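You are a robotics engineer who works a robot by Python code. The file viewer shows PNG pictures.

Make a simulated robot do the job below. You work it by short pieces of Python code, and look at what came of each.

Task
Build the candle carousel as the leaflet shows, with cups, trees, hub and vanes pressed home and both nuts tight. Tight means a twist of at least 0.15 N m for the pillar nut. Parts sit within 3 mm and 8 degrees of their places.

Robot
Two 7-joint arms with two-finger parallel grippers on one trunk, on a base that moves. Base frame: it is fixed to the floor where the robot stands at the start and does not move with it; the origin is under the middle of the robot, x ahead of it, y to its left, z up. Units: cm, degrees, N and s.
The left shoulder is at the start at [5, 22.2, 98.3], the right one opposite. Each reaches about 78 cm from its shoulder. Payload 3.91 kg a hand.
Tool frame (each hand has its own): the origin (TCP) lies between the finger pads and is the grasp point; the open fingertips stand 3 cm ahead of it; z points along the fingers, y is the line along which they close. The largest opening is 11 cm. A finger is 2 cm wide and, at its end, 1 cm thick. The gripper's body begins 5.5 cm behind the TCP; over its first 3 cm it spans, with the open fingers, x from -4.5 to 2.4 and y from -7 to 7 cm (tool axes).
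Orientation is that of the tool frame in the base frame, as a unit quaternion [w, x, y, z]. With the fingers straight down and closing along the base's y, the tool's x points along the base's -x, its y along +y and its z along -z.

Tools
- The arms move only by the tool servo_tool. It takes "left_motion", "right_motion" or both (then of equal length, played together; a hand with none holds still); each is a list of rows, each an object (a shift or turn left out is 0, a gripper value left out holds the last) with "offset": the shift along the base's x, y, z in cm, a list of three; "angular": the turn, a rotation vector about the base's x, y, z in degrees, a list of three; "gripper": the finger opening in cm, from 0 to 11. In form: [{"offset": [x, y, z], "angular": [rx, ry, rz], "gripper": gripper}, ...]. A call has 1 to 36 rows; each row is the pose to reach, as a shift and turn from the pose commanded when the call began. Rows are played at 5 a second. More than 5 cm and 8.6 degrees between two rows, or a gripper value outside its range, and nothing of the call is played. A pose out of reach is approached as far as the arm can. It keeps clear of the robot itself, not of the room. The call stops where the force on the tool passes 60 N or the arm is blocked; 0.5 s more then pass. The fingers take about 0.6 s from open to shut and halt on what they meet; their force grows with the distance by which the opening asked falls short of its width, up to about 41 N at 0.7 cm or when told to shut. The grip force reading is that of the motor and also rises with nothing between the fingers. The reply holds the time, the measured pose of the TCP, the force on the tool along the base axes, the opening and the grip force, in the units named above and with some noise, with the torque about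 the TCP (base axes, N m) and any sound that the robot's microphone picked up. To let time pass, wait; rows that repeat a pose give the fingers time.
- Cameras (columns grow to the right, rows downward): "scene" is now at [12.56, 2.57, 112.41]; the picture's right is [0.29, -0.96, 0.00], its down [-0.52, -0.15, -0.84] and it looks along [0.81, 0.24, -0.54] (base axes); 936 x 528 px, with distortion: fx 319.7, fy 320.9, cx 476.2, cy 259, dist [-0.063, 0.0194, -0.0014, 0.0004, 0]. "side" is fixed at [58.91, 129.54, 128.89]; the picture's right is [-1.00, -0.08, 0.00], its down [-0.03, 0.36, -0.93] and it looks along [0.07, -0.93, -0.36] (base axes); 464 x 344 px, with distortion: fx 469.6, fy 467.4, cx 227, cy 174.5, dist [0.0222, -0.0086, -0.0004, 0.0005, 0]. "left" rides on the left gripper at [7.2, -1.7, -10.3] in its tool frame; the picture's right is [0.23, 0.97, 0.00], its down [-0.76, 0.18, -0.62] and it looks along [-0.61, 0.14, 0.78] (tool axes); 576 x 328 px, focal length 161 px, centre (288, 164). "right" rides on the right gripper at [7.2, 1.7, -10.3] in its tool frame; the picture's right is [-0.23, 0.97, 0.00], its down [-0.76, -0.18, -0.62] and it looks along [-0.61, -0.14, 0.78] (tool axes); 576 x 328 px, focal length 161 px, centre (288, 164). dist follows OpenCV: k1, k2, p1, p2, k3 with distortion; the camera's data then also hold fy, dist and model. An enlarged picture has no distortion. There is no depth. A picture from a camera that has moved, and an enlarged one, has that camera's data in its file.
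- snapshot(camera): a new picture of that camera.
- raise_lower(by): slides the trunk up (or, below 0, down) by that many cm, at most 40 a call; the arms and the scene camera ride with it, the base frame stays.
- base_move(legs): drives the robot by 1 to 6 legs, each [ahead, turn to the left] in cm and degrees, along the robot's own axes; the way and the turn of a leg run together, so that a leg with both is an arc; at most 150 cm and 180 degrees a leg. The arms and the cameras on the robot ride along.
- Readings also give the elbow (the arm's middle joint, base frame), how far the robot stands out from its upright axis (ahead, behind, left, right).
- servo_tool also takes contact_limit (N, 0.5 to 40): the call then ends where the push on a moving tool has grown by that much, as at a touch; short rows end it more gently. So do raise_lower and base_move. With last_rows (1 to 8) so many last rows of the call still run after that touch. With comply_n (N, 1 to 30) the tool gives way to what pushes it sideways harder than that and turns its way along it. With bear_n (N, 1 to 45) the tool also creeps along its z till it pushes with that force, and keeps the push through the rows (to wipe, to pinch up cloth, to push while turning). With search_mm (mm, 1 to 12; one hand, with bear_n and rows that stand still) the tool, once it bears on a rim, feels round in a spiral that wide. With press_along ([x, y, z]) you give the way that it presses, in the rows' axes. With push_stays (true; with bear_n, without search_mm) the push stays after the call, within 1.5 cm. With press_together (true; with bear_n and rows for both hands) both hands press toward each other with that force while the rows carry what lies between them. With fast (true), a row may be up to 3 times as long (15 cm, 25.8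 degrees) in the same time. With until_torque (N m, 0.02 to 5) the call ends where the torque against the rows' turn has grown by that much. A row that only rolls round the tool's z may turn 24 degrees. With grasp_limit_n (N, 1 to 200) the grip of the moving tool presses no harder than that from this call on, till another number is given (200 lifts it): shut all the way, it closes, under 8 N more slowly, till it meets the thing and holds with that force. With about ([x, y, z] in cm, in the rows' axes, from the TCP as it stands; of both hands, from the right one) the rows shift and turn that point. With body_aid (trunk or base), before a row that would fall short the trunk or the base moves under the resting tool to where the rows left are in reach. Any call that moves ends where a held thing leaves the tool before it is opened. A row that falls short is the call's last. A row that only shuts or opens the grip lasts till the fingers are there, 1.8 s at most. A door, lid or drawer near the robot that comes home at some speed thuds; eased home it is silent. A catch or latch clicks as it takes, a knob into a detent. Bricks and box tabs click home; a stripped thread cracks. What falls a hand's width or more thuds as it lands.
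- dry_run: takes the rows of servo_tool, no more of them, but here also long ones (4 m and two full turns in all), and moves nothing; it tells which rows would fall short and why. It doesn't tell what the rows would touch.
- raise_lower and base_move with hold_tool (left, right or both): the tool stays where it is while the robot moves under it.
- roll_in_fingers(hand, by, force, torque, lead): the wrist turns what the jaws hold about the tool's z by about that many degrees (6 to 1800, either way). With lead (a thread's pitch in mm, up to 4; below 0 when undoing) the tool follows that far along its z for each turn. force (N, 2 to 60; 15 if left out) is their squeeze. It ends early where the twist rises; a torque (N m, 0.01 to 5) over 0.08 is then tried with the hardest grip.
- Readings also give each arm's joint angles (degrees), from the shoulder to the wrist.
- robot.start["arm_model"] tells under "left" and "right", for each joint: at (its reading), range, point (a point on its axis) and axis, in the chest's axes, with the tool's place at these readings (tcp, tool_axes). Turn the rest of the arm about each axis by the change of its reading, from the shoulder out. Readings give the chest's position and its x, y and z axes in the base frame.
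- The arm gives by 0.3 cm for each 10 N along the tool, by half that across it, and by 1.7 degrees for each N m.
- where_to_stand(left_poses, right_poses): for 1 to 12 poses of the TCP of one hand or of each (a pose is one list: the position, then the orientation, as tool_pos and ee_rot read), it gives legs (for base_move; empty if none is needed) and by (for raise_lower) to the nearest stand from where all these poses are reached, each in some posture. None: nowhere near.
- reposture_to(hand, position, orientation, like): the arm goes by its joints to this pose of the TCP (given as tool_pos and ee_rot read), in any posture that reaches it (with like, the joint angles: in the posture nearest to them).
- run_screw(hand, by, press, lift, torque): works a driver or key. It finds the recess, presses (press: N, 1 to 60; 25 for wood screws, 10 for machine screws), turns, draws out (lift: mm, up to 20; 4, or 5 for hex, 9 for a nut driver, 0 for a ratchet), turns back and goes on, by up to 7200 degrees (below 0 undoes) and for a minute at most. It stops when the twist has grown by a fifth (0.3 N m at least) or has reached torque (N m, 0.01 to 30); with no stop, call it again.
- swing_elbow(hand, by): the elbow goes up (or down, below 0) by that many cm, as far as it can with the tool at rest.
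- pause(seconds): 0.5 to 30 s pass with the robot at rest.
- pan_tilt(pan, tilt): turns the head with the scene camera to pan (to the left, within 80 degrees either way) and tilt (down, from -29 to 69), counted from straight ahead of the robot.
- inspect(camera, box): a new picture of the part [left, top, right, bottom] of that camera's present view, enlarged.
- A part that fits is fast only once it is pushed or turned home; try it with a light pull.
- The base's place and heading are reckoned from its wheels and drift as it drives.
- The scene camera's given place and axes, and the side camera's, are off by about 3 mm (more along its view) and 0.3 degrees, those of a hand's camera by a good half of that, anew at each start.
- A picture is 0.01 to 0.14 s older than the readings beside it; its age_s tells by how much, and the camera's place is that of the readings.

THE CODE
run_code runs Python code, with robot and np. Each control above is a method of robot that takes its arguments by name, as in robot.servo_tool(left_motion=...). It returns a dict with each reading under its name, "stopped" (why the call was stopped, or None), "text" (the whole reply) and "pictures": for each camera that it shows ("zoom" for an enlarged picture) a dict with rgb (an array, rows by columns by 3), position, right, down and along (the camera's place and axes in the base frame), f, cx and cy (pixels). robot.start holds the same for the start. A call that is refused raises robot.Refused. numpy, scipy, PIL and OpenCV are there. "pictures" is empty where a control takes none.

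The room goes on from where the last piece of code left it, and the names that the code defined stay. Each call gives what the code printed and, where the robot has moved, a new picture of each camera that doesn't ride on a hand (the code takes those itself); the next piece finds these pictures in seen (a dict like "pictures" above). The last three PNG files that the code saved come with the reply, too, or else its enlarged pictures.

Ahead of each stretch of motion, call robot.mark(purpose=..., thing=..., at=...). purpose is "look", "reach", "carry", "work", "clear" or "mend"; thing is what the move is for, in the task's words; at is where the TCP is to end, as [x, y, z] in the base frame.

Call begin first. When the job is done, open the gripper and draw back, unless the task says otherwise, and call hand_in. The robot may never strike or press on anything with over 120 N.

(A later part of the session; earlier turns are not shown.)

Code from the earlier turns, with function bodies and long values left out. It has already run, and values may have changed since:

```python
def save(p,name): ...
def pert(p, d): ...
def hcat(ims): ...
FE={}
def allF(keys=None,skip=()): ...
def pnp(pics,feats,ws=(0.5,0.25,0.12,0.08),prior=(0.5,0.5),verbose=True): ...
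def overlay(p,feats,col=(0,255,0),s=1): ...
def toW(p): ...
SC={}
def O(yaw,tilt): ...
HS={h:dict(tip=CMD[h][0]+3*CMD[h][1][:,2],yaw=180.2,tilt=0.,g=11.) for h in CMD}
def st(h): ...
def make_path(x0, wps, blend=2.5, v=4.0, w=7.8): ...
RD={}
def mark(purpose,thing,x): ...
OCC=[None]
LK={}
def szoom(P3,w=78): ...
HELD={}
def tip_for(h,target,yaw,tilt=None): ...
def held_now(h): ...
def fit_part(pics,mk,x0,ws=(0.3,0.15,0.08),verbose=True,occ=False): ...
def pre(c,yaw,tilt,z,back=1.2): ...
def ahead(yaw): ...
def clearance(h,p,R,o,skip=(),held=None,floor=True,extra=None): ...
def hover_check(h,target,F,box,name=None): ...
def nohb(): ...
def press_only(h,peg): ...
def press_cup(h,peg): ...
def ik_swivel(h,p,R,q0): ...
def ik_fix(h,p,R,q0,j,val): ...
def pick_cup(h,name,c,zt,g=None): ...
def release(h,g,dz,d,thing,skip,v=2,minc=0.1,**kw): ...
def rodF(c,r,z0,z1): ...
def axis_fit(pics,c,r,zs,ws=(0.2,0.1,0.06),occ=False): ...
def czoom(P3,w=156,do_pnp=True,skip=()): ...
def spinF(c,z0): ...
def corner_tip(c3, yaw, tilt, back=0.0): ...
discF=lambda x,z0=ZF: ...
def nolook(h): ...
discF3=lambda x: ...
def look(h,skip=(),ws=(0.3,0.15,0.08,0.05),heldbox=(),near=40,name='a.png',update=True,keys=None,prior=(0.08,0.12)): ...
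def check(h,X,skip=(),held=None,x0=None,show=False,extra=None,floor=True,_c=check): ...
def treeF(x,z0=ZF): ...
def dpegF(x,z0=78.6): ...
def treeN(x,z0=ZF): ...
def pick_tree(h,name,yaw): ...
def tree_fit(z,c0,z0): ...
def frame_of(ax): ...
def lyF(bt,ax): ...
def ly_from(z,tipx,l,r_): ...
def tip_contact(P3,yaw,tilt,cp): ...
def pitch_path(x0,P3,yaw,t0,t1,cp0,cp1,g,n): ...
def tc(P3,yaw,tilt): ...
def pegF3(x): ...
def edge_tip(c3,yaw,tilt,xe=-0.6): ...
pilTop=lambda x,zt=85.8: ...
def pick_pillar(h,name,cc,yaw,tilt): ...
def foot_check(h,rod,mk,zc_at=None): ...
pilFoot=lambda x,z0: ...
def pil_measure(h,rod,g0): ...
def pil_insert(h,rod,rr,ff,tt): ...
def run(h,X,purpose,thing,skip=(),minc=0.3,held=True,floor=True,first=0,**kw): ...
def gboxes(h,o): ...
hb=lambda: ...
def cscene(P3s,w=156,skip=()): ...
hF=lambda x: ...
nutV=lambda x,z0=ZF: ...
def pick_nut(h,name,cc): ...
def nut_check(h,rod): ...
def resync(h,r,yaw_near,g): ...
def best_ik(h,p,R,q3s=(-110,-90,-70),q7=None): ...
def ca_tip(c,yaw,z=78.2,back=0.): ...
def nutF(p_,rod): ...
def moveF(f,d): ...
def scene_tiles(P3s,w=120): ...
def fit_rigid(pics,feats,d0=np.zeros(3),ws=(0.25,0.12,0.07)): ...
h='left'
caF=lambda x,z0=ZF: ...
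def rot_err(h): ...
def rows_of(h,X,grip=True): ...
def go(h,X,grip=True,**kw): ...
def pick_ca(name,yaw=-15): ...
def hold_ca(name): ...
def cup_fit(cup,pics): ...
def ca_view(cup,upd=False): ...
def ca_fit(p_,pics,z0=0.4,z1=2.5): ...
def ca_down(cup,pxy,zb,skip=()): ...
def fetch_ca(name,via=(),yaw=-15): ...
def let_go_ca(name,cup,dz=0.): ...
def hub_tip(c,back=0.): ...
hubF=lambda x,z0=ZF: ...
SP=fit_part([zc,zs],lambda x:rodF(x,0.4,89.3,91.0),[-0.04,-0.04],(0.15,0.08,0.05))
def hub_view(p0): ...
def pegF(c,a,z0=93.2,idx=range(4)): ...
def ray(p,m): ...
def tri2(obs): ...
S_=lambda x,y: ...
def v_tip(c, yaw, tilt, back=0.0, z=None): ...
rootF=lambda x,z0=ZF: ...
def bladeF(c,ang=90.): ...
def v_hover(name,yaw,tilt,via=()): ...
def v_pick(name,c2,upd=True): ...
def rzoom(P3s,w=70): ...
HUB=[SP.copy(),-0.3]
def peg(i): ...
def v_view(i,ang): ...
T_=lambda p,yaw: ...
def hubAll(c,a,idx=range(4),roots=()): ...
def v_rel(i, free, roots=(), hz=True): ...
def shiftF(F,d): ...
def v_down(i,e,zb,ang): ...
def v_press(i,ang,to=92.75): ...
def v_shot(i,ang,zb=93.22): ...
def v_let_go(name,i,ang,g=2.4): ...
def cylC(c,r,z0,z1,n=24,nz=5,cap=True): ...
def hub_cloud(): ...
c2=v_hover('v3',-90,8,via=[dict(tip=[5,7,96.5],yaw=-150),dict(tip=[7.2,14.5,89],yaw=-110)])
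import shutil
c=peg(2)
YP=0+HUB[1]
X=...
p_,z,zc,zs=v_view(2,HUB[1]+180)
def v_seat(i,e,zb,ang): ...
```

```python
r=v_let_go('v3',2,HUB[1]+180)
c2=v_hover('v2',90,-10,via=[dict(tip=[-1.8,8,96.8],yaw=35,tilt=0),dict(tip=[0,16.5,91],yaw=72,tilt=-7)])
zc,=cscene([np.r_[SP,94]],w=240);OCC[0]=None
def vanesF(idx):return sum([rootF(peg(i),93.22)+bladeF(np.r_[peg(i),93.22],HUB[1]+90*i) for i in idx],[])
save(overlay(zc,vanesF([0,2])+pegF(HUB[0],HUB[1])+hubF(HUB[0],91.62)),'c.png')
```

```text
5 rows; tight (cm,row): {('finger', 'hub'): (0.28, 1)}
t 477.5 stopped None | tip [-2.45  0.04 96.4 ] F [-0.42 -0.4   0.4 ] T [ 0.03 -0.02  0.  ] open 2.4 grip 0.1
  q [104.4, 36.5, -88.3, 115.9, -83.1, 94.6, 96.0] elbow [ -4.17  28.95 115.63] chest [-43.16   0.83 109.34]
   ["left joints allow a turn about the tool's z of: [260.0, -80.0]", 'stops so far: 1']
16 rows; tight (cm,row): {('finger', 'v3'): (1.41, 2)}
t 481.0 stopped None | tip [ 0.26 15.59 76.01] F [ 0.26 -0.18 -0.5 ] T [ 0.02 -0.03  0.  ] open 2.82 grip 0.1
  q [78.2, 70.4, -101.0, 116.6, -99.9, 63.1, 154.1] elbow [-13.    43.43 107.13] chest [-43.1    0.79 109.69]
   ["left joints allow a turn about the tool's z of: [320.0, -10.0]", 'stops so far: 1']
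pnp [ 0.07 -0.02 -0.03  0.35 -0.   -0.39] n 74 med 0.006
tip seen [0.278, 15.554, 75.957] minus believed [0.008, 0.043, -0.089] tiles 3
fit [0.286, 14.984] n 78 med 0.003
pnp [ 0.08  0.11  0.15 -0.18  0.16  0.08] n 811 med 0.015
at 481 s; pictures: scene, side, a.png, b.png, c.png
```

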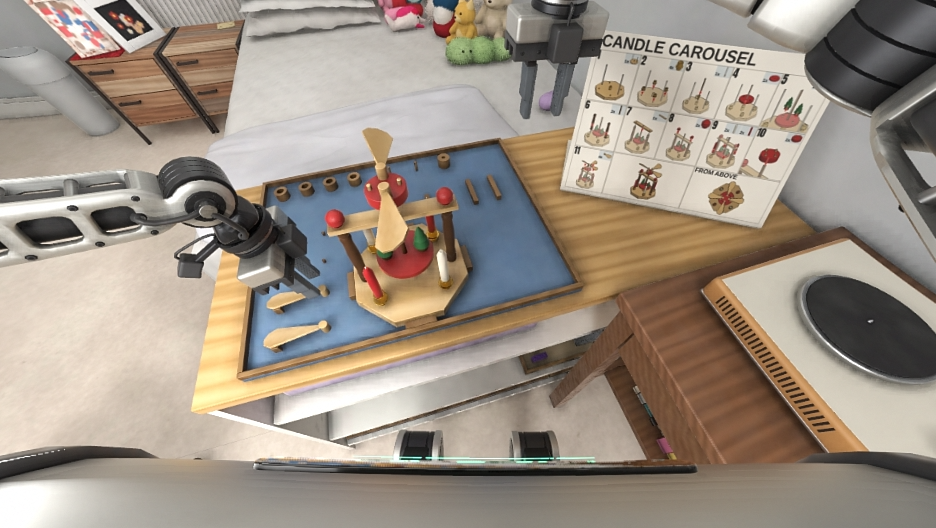

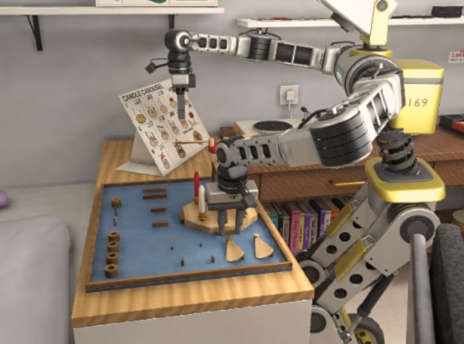

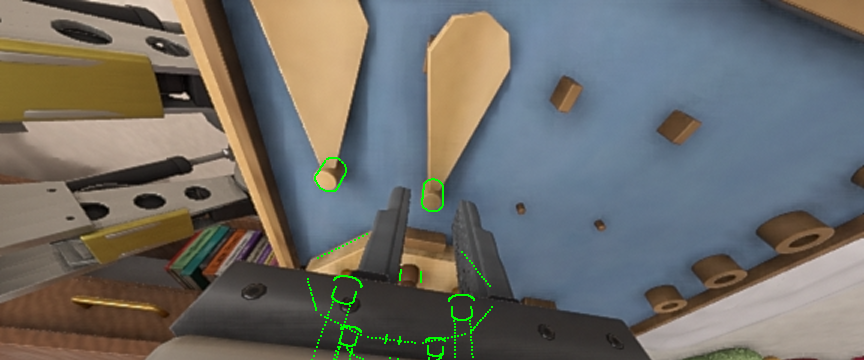

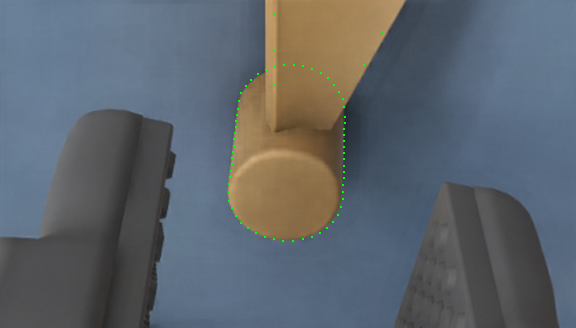

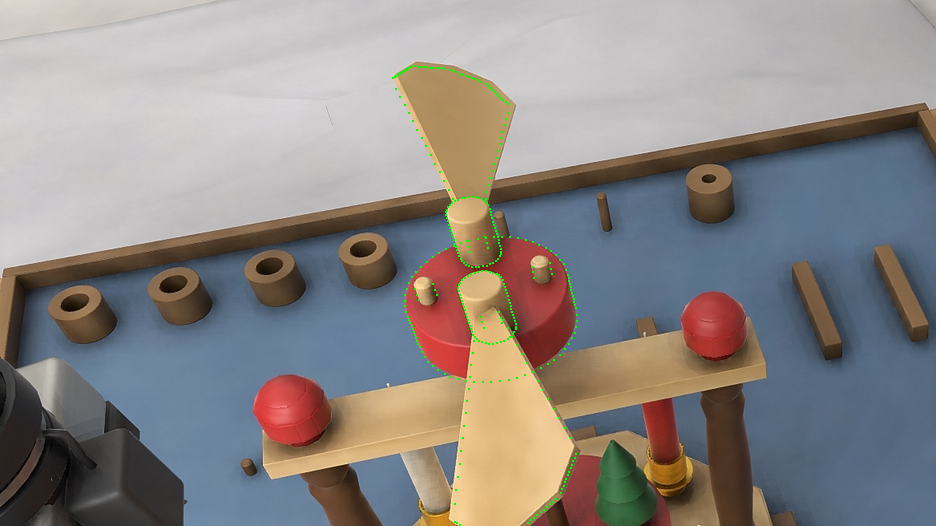

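```python
c3=v_pick('v2',c2);HELD[h]['pt'][1]=0.
shutil.copy('b.png','c.png')
HUB[0]=np.array([-0.02,-0.01])
c=peg(3);YP=-90+HUB[1]
X=make_path(st(h),[dict(d=[0,0,3],v=1.6),dict(tip=T_([0.5,15,90],60),yaw=60),dict(tip=T_([0.5,11,96.6],20),yaw=20),dict(tip=T_(np.r_[c+[0,1.2],96.8],-75),yaw=-75,v=3),dict(tip=T_(np.r_[c,96.3],YP),yaw=YP,v=2),dict(tip=T_(np.r_[c,94.45],YP),v=0.9)],blend=1.8)
r=run(h,X,'carry','vane',minc=0.25)
p_,z,zc,zs=v_view(3,HUB[1]+270)
e,hgt=v_rel(3,[1,3],roots=(0,2))
```

```text
7 rows; tight (cm,row): {('finger', 'floor'): (0.32, 5)}
t 483.4 stopped None | tip [ 0.31 15.12 73.25] F [0.42 0.4  0.6 ] T [ 0.02 -0.01 -0.04] open 1.32 grip 24.1
  q [74.8, 67.6, -102.1, 113.9, -102.7, 59.8, 155.1] elbow [-11.85  42.63 105.78] chest [-43.1    0.79 109.69]
   ["left joints allow a turn about the tool's z of: [330.0, -10.0]", 'stops so far: 1']
[ 0.14 -0.31  0.11]
fit [0.249, 14.992] n 8 med 0.001
pnp [ 0.07  0.13  0.13 -0.22  0.15  0.09] n 600 med 0.015
held at (tool) [ 0.06 -0.04  3.49]
29 rows; tight (cm,row): {('finger', 'floor'): (0.55, 1), ('finger', 'v4'): (0.27, 29)}
t 489.5 stopped None | tip [-0.25 -1.85 94.9 ] F [-0.18 -0.68 -0.8 ] T [-0.    0.02 -0.01] open 1.32 grip 23.8
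  q [102.4, 25.1, -92.9, 97.0, -78.7, 100.9, -1.6] elbow [ -2.62  23.01 115.92] chest [-43.21   0.73 109.93]
   ["left joints allow a turn about the tool's z of: [170.0, -200.0]", 'stops so far: 1']
held [-0.03 -1.91 94.45] peg [-0.03 -1.91]
pnp [-0.41  0.07 -0.39 -0.12 -0.52  0.06] n 501 med 0.013
fit [0.092, -0.042, 91.423] n 51 med 0.006
fit [0.021, -1.898] n 9 med 0.006
root minus peg [-0.06  0.04] root bottom over hub top 1.4274902730094907
at 490 s; pictures: scene, side, c.png, b.png, a.png
```

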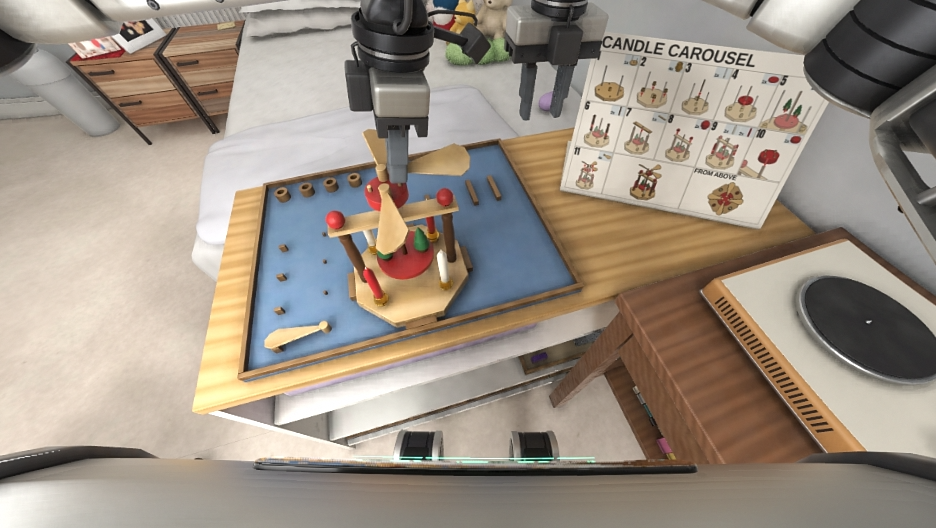

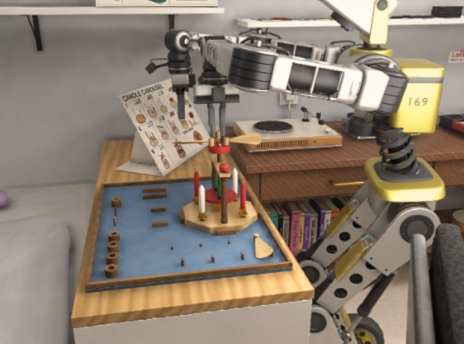

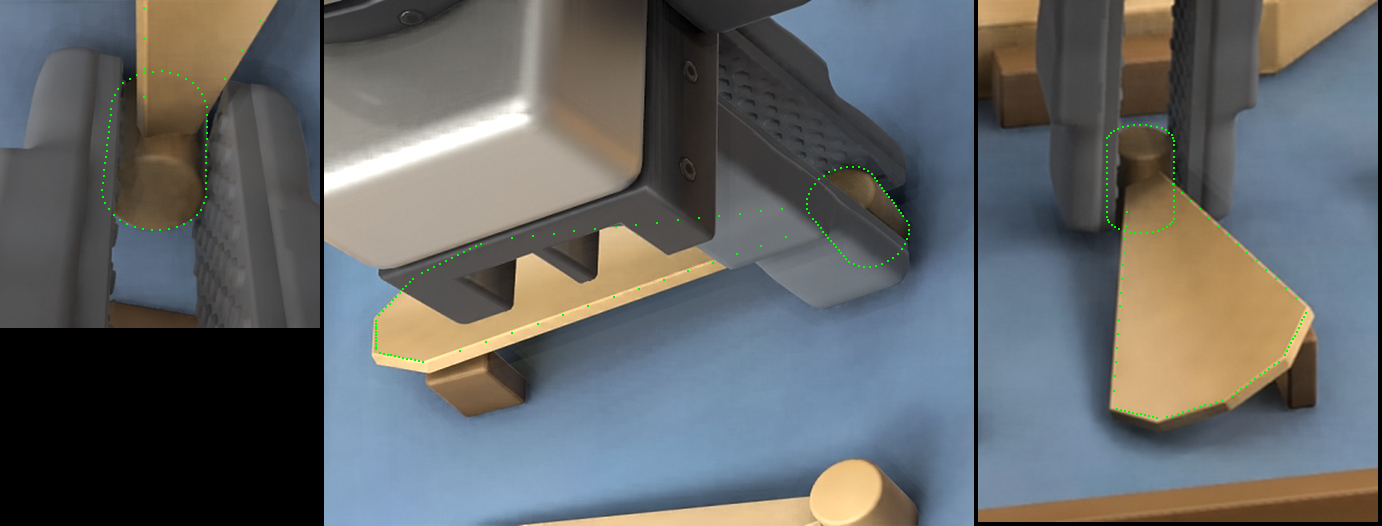

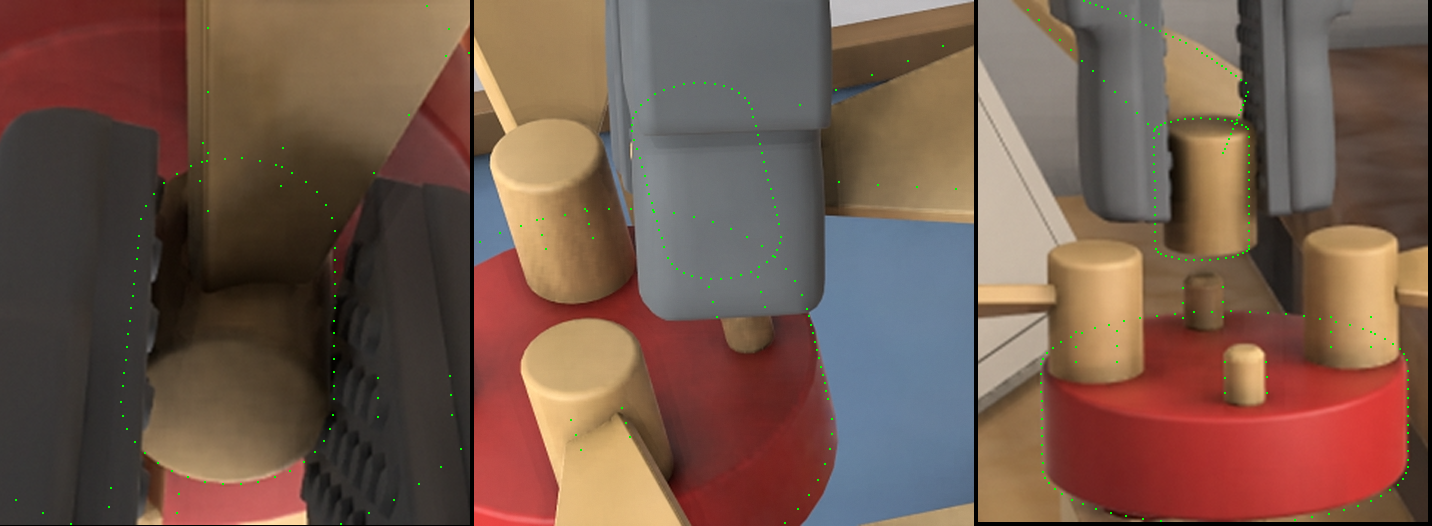

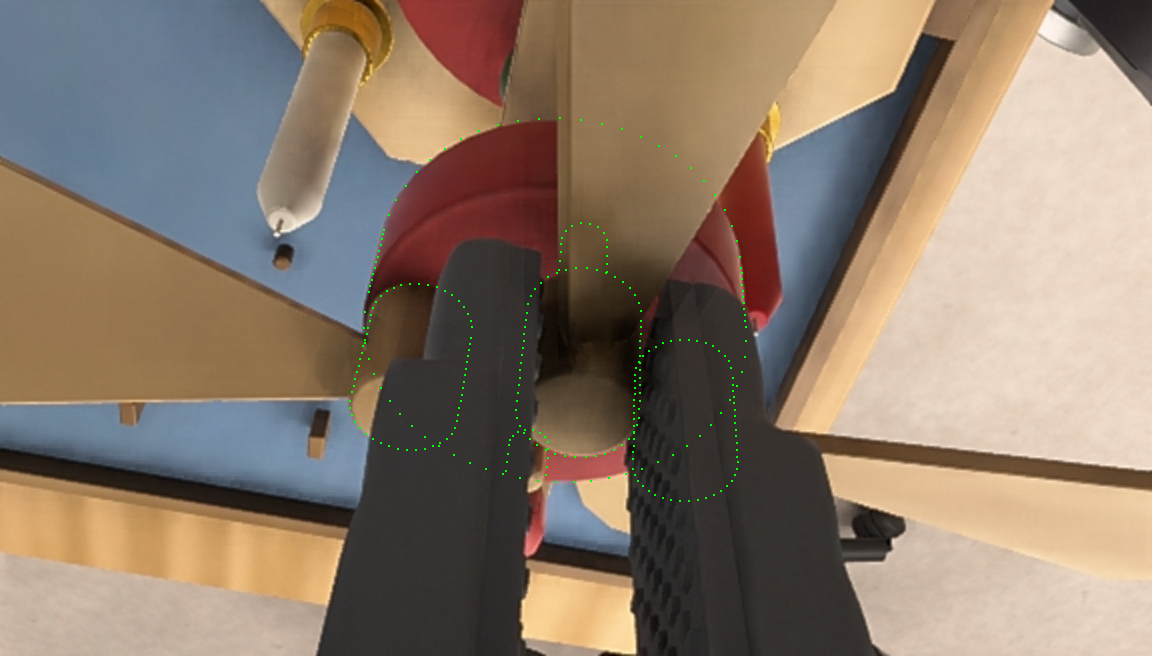

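```python
print(HS[h]['tip']);OCC[0]=None
FE['hubP']=hubF(HUB[0],91.62)+rootF(peg(0),93.22)+rootF(peg(2),93.22)[:2]+[('cyl',peg(3),0.3,93.3,93.6),('cyl',peg(1),0.3,93.3,93.85)]
sp=scene_tiles([np.r_[peg(3),94.3],np.r_[0,0,93]],w=90)+scene_tiles([[0,0,76],[3,18,74],[20,-9,74],[26,16,76]],w=156)
d,spw=pnp(sp,allF(),ws=(0.2,0.12,0.08,0.05),prior=(0.1,0.1));zc=spw[0];FE.pop('hubP')
nolook(h);t,R=LK['t'],LK['R'];sy=np.sign((zc['position']-t)@R[:,1])
def fingF(dt):
    P=lambda x,y,z:t+dt+R@np.array([x,sy*y,z])
    return [('seg',P(s*0.97,1.6,2.7),P(s*0.97,1.6,0.6)) for s in(1,-1)]+[('seg',P(-.7,1.6,3),P(.7,1.6,3))]
F=hubF(HUB[0],91.62)+vanesF([0,2])+pegF(HUB[0],HUB[1])+fingF(np.array([-0.12,0,0.1]))+bladeF(held_now(h)+[-0.12,0,0.1],270+HUB[1])
pw=rzoom([np.r_[peg(3),94]],w=60) if False else None
save(overlay(zc,F,s=1.5),'a.png')
zb_=scene_tiles([np.r_[peg(3)+[0,-7],95]],w=90)[0];zb_=pert(zb_,d);save(overlay(zb_,F,s=1),'b.png')
```

```text
[-0.03 -1.94 94.94]
pnp [ 0.05  0.17  0.23 -0.31  0.18  0.11] n 904 med 0.013
at 490 s; pictures: a.png, b.png
```

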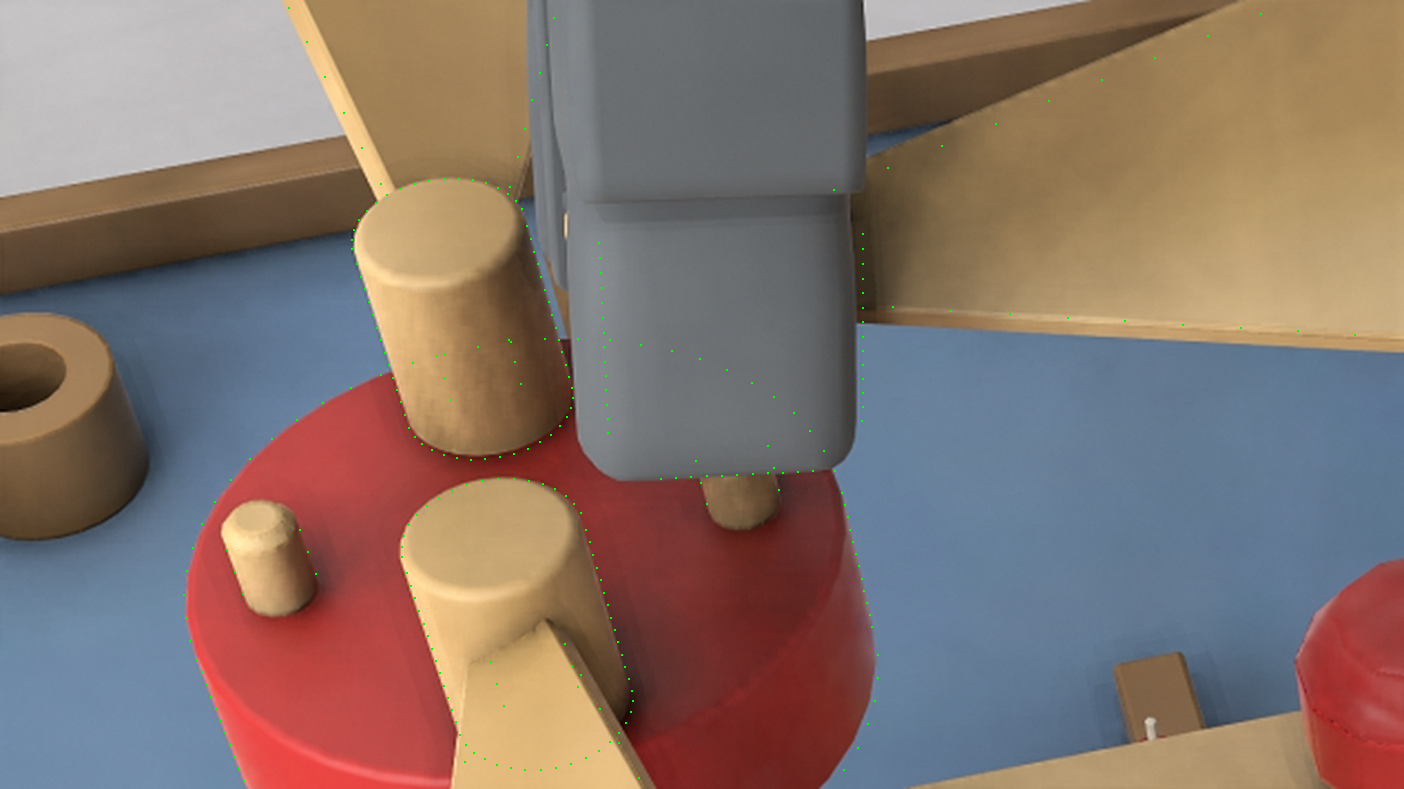

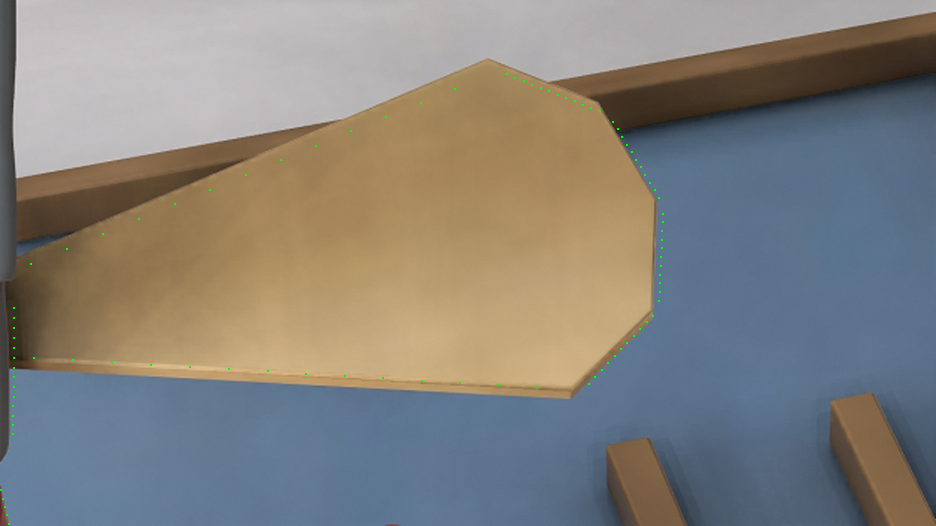

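```python
r=v_seat(3,[-0.11,0.105],94.55,HUB[1]+270)
```

```text
t 491.2 stopped stopped in row 6 (left hand): the force on the tool changed by as much as was asked; the commanded pose now lies on the row's line, as far along as the tool got | tip [ 0.01 -1.99 94.52] F [ 0.26 -0.59  0.1 ] T [0.   0.   0.02] open 1.32 grip 24.2
  q [101.8, 25.0, -93.2, 96.8, -79.3, 100.4, -1.7] elbow [ -2.48  22.98 115.34] chest [-43.21   0.73 109.93]
   ["left joints allow a turn about the tool's z of: [170.0, -200.0]", 'stops so far: 1', "stopped in row 6 (left hand): the force on the tool changed by as much as was asked; the commanded pose now lies on the row's line, as far along as the tool got"]
went down 0.38000000000000966 bottom 94.16999999999999
pnp [-0.43  0.05 -0.42 -0.09 -0.54  0.07] n 516 med 0.013
at 491 s; pictures: scene, side, b.png
```

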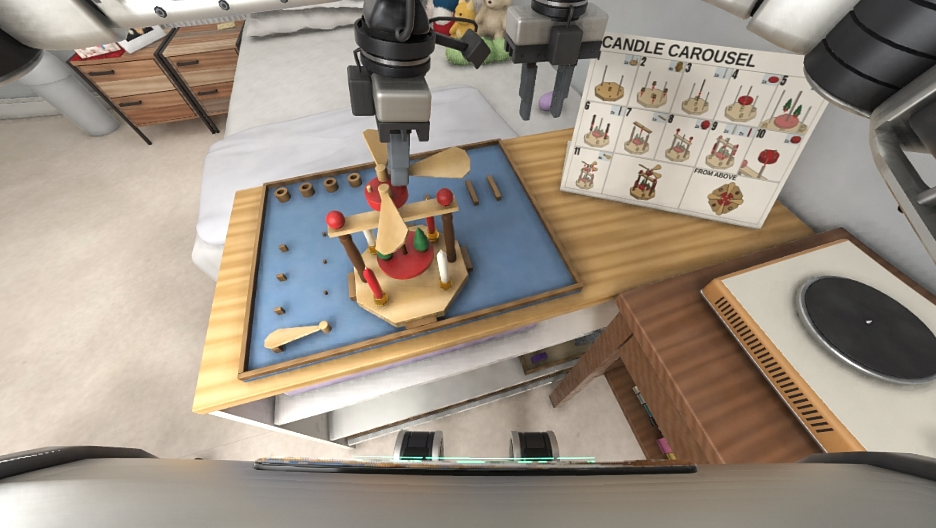

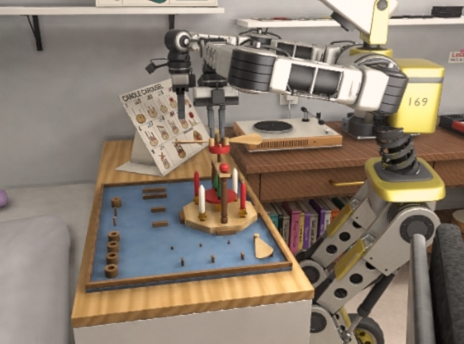

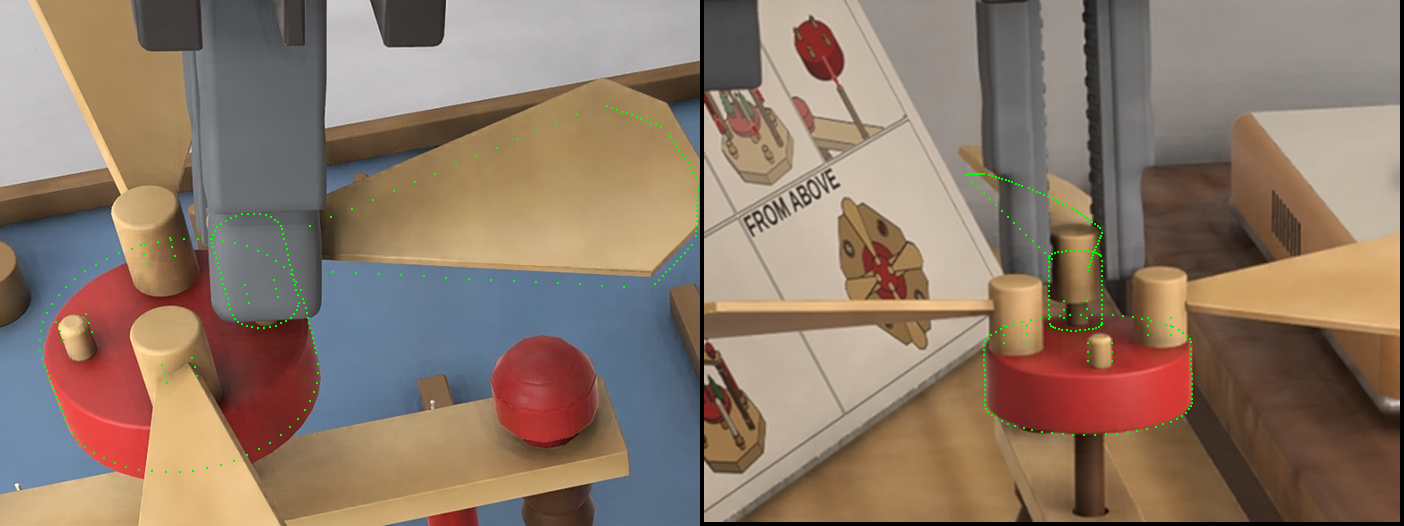

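```python
OCC[0]=None
def sreg(P3s,w=90,roots=(0,2),pegs=(1,)):
    FE['hubP']=hubF(HUB[0],91.62)+sum([rootF(peg(i),93.22)[:2] for i in roots],[])+[('cyl',peg(i),0.3,93.3,93.85) for i in pegs]
    sp=scene_tiles(list(P3s)+[np.r_[0,0,93]],w=w)+scene_tiles([[0,0,76],[3,18,74],[20,-9,74],[26,16,76]],w=156)
    sp=[pert(p,DS2[0]) for p in sp]
    d_,spw=pnp(sp,allF(),ws=(0.2,0.12,0.08,0.05),prior=(0.1,0.1));FE.pop('hubP');return spw[:len(P3s)]
DS2=[d.copy()]
zc,zb_=sreg([np.r_[peg(3),94.0],np.r_[peg(3)+[0,-7],94.5]])
zs=szoom(np.r_[peg(3),94],w=30)
p_=np.r_[peg(3),94.02]
rt=fit_part([zs],lambda x:[('cyl',[x[0],p_[1]],0.7,94.1,94.45)],[p_[0]],(0.15,0.08));pg=fit_part([zs],lambda x:[('cyl',[x[0],p_[1]],0.3,93.3,93.65)],[p_[0]],(0.15,0.08))
HS[h]['tip']=tip_for(h,p_,HS[h]['yaw']);nolook(h);t,R=LK['t'],LK['R']
F=hubF(HUB[0],91.62)+vanesF([0,2])+pegF(HUB[0],HUB[1])+fingF(np.zeros(3))+bladeF(p_,270+HUB[1])+rootF(p_,p_[2])
save(overlay(zc,F,s=1.5),'a.png');save(overlay(zb_,F),'b.png');save(overlay(zs,F,s=2.5),'c.png')
```

```text
pnp [ 0.05 -0.08  0.03  0.15  0.07 -0.04] n 843 med 0.01
fit [-0.128] n 6 med 0.031
fit [-0.09] n 5 med 0.004
at 491 s; pictures: a.png, b.png, c.png
```

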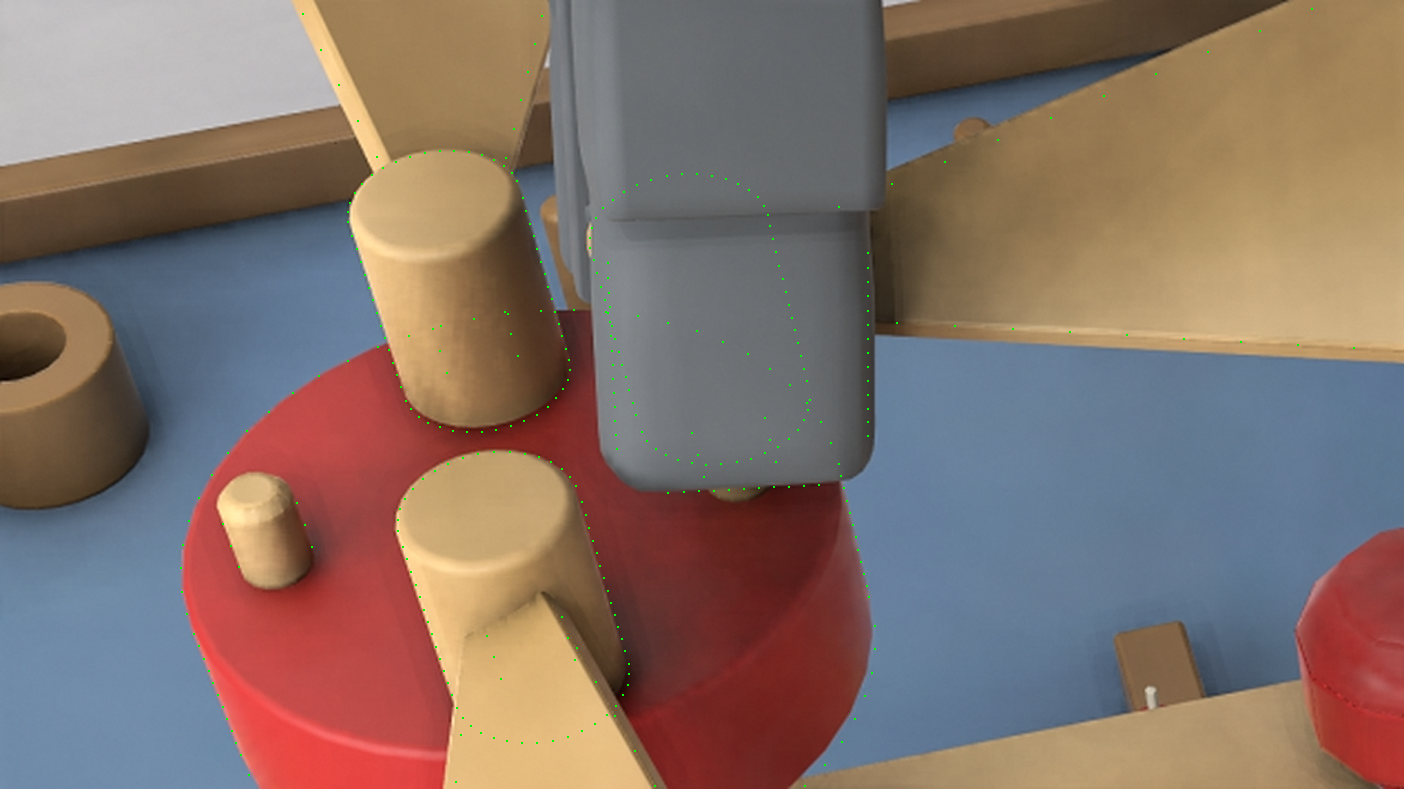

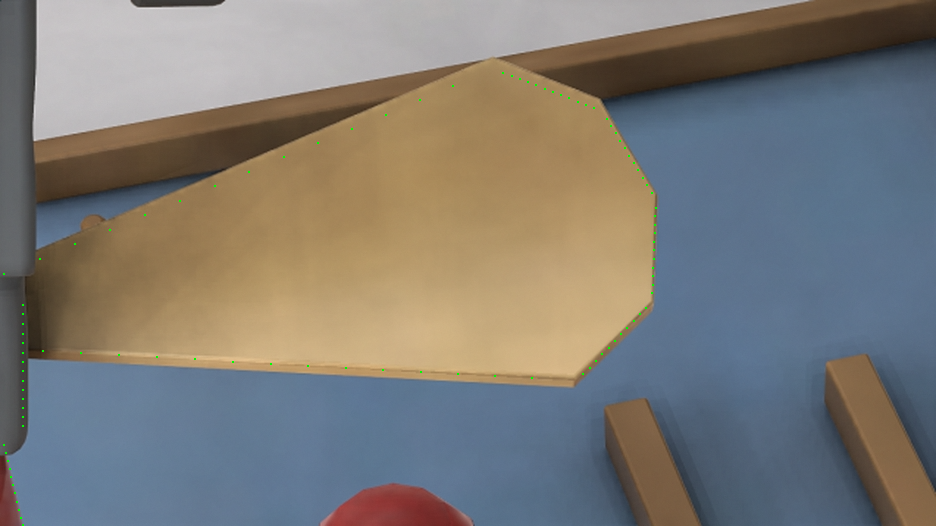

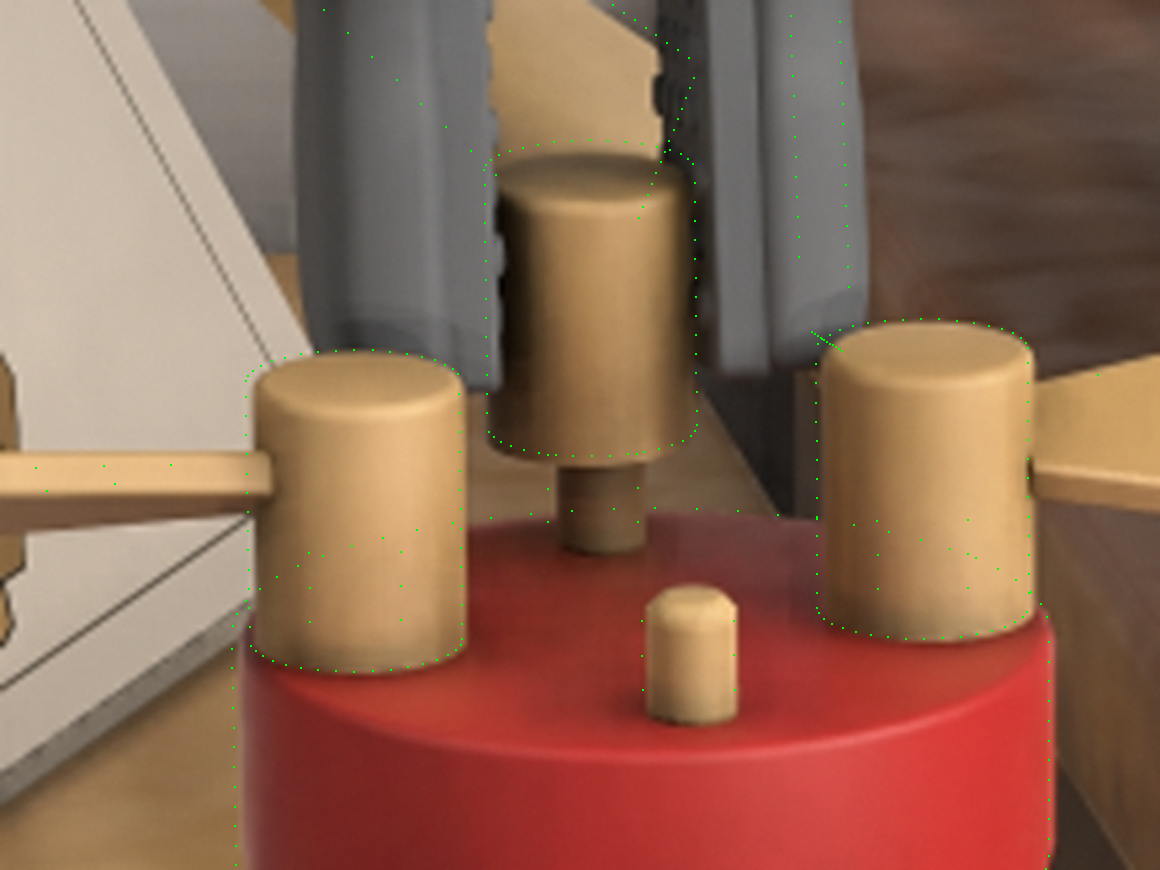

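```python
HS[h]['tip']=tip_for(h,np.r_[peg(3)+[0,0.015],93.96],HS[h]['yaw']);nolook(h)
X=make_path(st(h),[dict(d=[-0.05,-0.015,0.0],n=1.5),dict(d=[0,0,-0.88],v=0.13)],blend=1.0)
z0_=toW(RD['left_tool_pos'])[2];t0=HS[h]['tip'].copy()
mark('work','vane',X[-1]);r=go(h,X,contact_limit=6.5);dz=z0_-toW(RD['left_tool_pos'])[2];print('went down',dz,'bottom',93.96-dz)
if r['stopped']:HS[h]['tip']=t0+[-0.05,-0.015,-dz-0.05]
zc,=sreg([np.r_[peg(3)+[0,-3],94.0]],w=160);zs=szoom(np.r_[peg(3),94],w=40)
F=hubF(HUB[0],91.62)+vanesF([0,2,3])+pegF(HUB[0],HUB[1])
save(hcat([overlay(zc,F)[:,100:850],overlay(zs,F,s=1.5)]),'b.png')
```

```text
t 493.5 stopped None | tip [-0.08 -2.03 93.61] F [-0.29  0.08  2.8 ] T [-0.05 -0.01 -0.02] open 1.32 grip 24.5
  q [101.0, 25.0, -93.7, 97.1, -80.1, 99.6, -1.5] elbow [ -2.35  23.03 115.17] chest [-43.22   0.73 109.94]
   ["left joints allow a turn about the tool's z of: [170.0, -190.0]", 'heard: snap', 'stops so far: 1']
went down 0.9099999999999966 bottom 93.05
pnp [ 0.06  0.03  0.01 -0.06  0.07  0.02] n 957 med 0.013
at 494 s; pictures: scene, side, b.png
```

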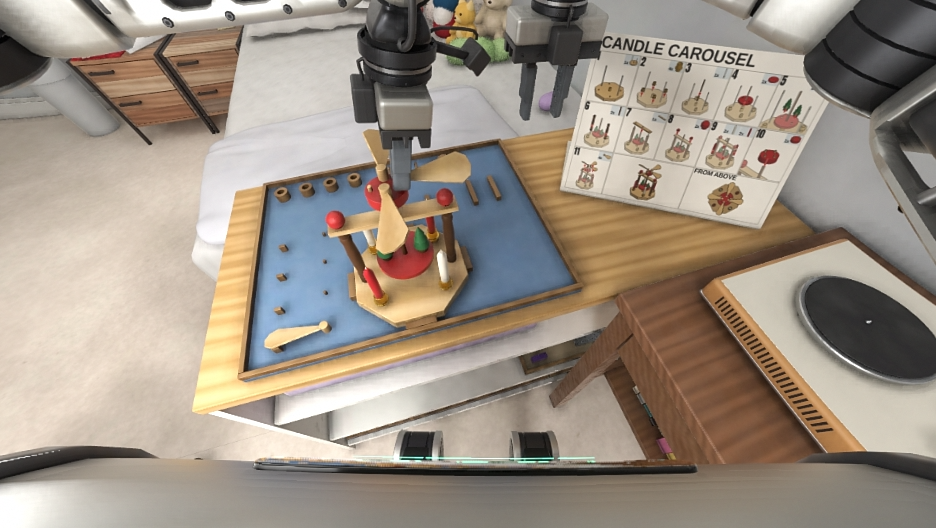

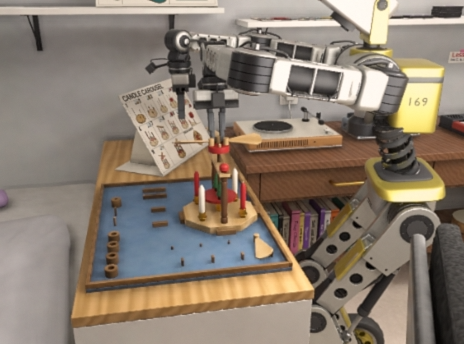

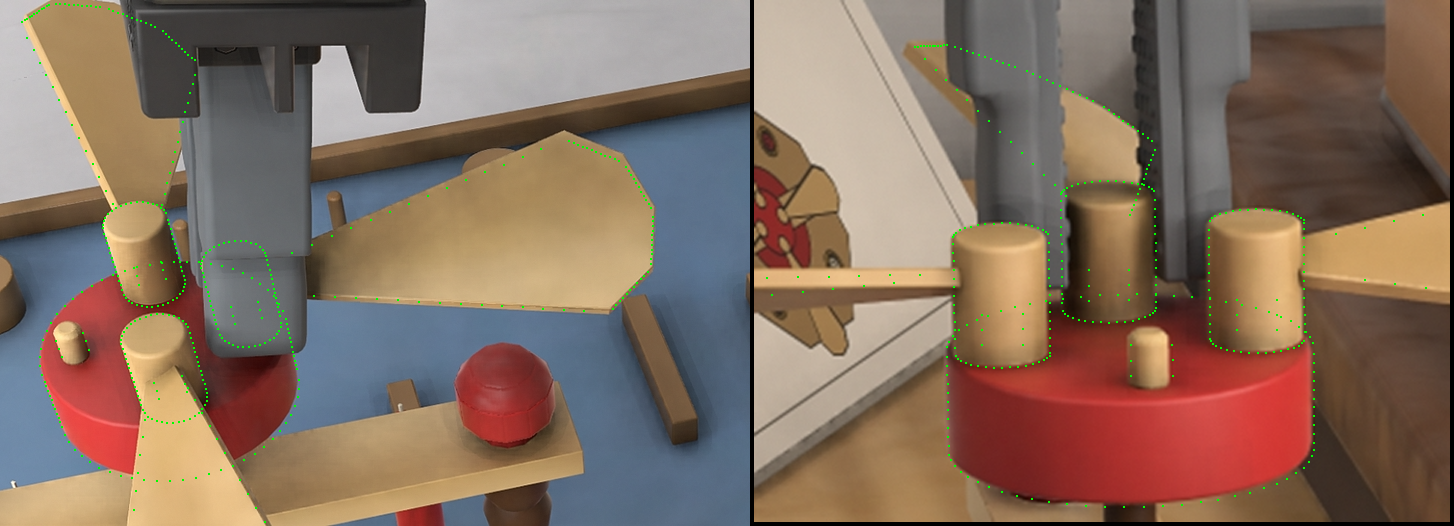

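```python
r=v_let_go('v2',3,HUB[1]+270,g=2.2)
_vt=v_tip
def v_tip(c,yaw,tilt,back=0.,z=None):return _vt(c,yaw,tilt,back,z)+[0,0.07,0]
c2=v_hover('v1',-90,22,via=[dict(d=[-0.5,1.5,1.0],n=1),dict(tip=[-4.5,12,96],yaw=-90,tilt=12)])
zc,=sreg([np.r_[SP,94]],w=240,roots=(0,2,3));OCC[0]=None
save(overlay(zc,vanesF([0,2,3])+pegF(HUB[0],HUB[1])+hubF(HUB[0],91.62)),'c.png')
```

```text
5 rows; tight (cm,row): {('finger', 'v4'): (0.25, 1)}
t 494.9 stopped None | tip [-0.07 -2.54 96.45] F [ 0.24 -0.27  0.2 ] T [-0.01  0.01 -0.01] open 2.2 grip 0.0
  q [104.7, 23.8, -93.3, 95.1, -76.7, 101.2, -2.3] elbow [ -2.79  22.42 116.78] chest [-43.03   0.71 110.04]
   ["left joints allow a turn about the tool's z of: [170.0, -180.0]", 'stops so far: 1']
13 rows; tight (cm,row): {('finger', 'v1'): (1.42, 13)}
t 498.0 stopped None | tip [-6.51 15.87 76.02] F [ 0.29 -0.08  0.  ] T [-0.03 -0.   -0.03] open 2.82 grip 0.0
  q [70.8, 84.2, -101.5, 128.3, -99.3, 48.3, -31.4] elbow [-18.9   47.46 108.17] chest [-43.02   0.7  110.04]
   ["left joints allow a turn about the tool's z of: [140.0, -200.0]", 'stops so far: 1']
pnp [ 0.01 -0.08 -0.22 -0.01 -0.01  0.07] n 74 med 0.013
tip seen [-6.522, 15.933, 75.822] minus believed [0.008, -0.084, -0.224] tiles 4
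fit [-6.537, 14.97] n 92 med 0.006
pnp [ 0.11  0.25  0.02 -0.36  0.14  0.03] n 1279 med 0.017
at 498 s; pictures: scene, side, a.png, b.png, c.png
```

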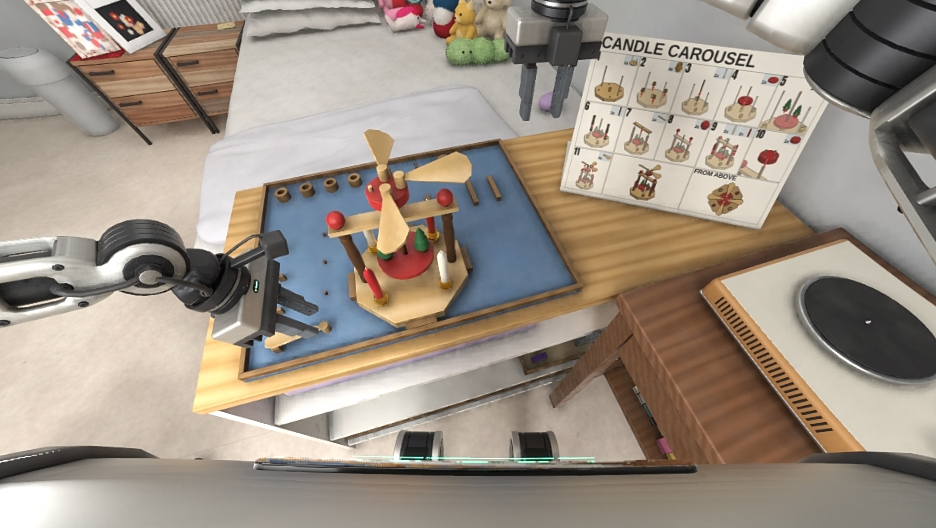

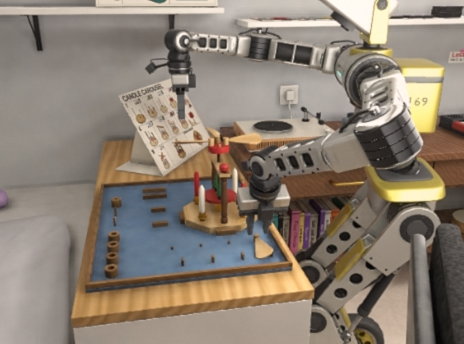

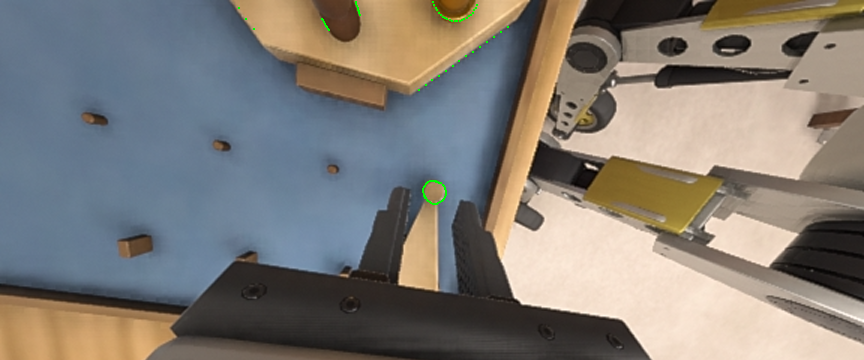

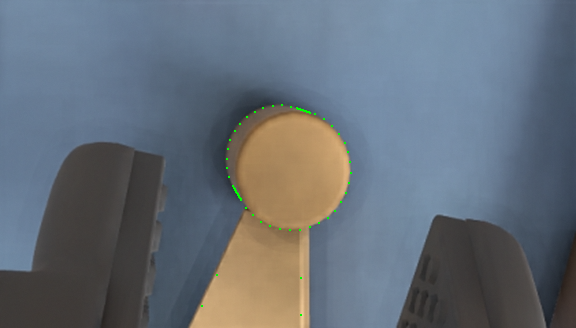

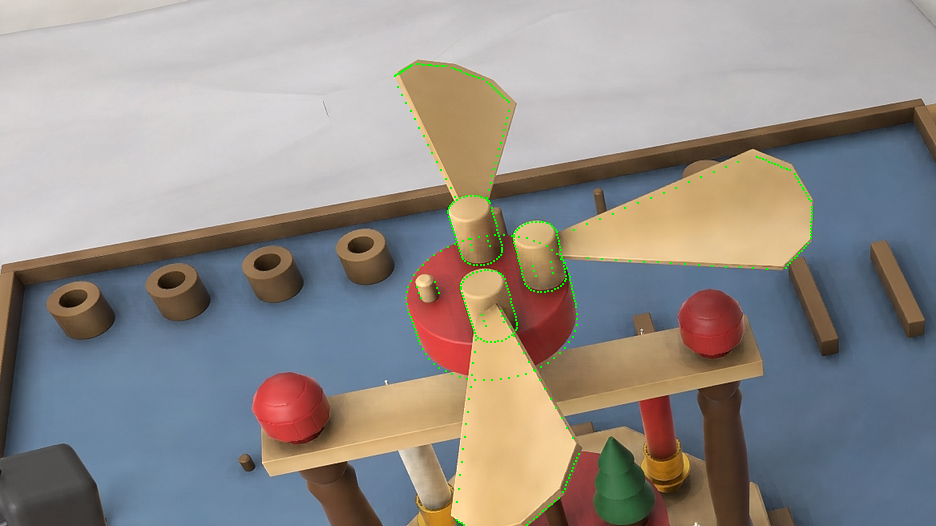

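```python
HS[h]['tip']=np.r_[LK['tip'][:2],75.97]
c3=v_pick('v1',c2,upd=False);HELD[h]['pt'][1]=0.
shutil.copy('b.png','c.png')
HUB[0]=np.array([-0.03,-0.04])
c=peg(1);YP=-90+HUB[1]
X=make_path(st(h),[dict(d=[0,0,3],v=1.6),dict(tip=T_([-5,14,90],-90)),dict(tip=T_([-2.2,8.5,95.8],-90)),dict(tip=T_(np.r_[c+[0,0.4],95.8],YP),yaw=YP,v=2.5),dict(tip=T_(np.r_[c,94.45],YP),v=0.8)],blend=1.8)
r=run(h,X,'carry','vane',minc=0.2)
p_,z,zc,zs=v_view(1,HUB[1]+90)
e,hgt=v_rel(1,[1],roots=(0,2,3))
```

```text
7 rows; tight (cm,row): {('finger', 'floor'): (0.29, 5)}
t 500.0 stopped None | tip [-6.52 14.98 73.61] F [-0.29  0.08  0.  ] T [ 0.01 -0.01  0.01] open 1.32 grip 22.0
  q [71.6, 79.9, -107.2, 125.9, -104.0, 44.0, -27.8] elbow [-17.33  46.48 107.18] chest [-43.15   0.87 109.98]
   ["left joints allow a turn about the tool's z of: [140.0, -200.0]", 'stops so far: 1']
[-0.12  0.02 -0.27]
fit [-6.499, 15.01] n 39 med 0.004
pnp [ 0.05  0.19  0.09 -0.33  0.12  0.12] n 498 med 0.015
held at (tool) [-0.29 -0.04  3.58]
14 rows; tight (cm,row): {('finger', 'floor'): (0.51, 1), ('held', 'hub'): (1.27, 12), ('finger', 'v3'): (0.5, 14)}
t 503.3 stopped None | tip [-0.02  1.8  95.27] F [-0.08 -0.29  0.1 ] T [0.02 0.01 0.02] open 1.31 grip 21.5
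  q [99.9, 55.6, -89.8, 116.7, -76.5, 73.4, -12.4] elbow [ -7.74  37.78 112.97] chest [-43.03   0.75 109.57]
   ["left joints allow a turn about the tool's z of: [160.0, -190.0]", 'stops so far: 1']
held [-0.02  1.86 94.45] peg [-0.02  1.86]
pnp [-0.16  0.03 -0.15 -0.06 -0.15  0.06] n 502 med 0.015
fit [0.04, -0.212, 91.429] n 246 med 0.008
fit [0.014, 1.858] n 41 med 0.003
root minus peg [-0.04  0.17] root bottom over hub top 1.4210487918126744
at 503 s; pictures: scene, side, c.png, b.png, a.png
```

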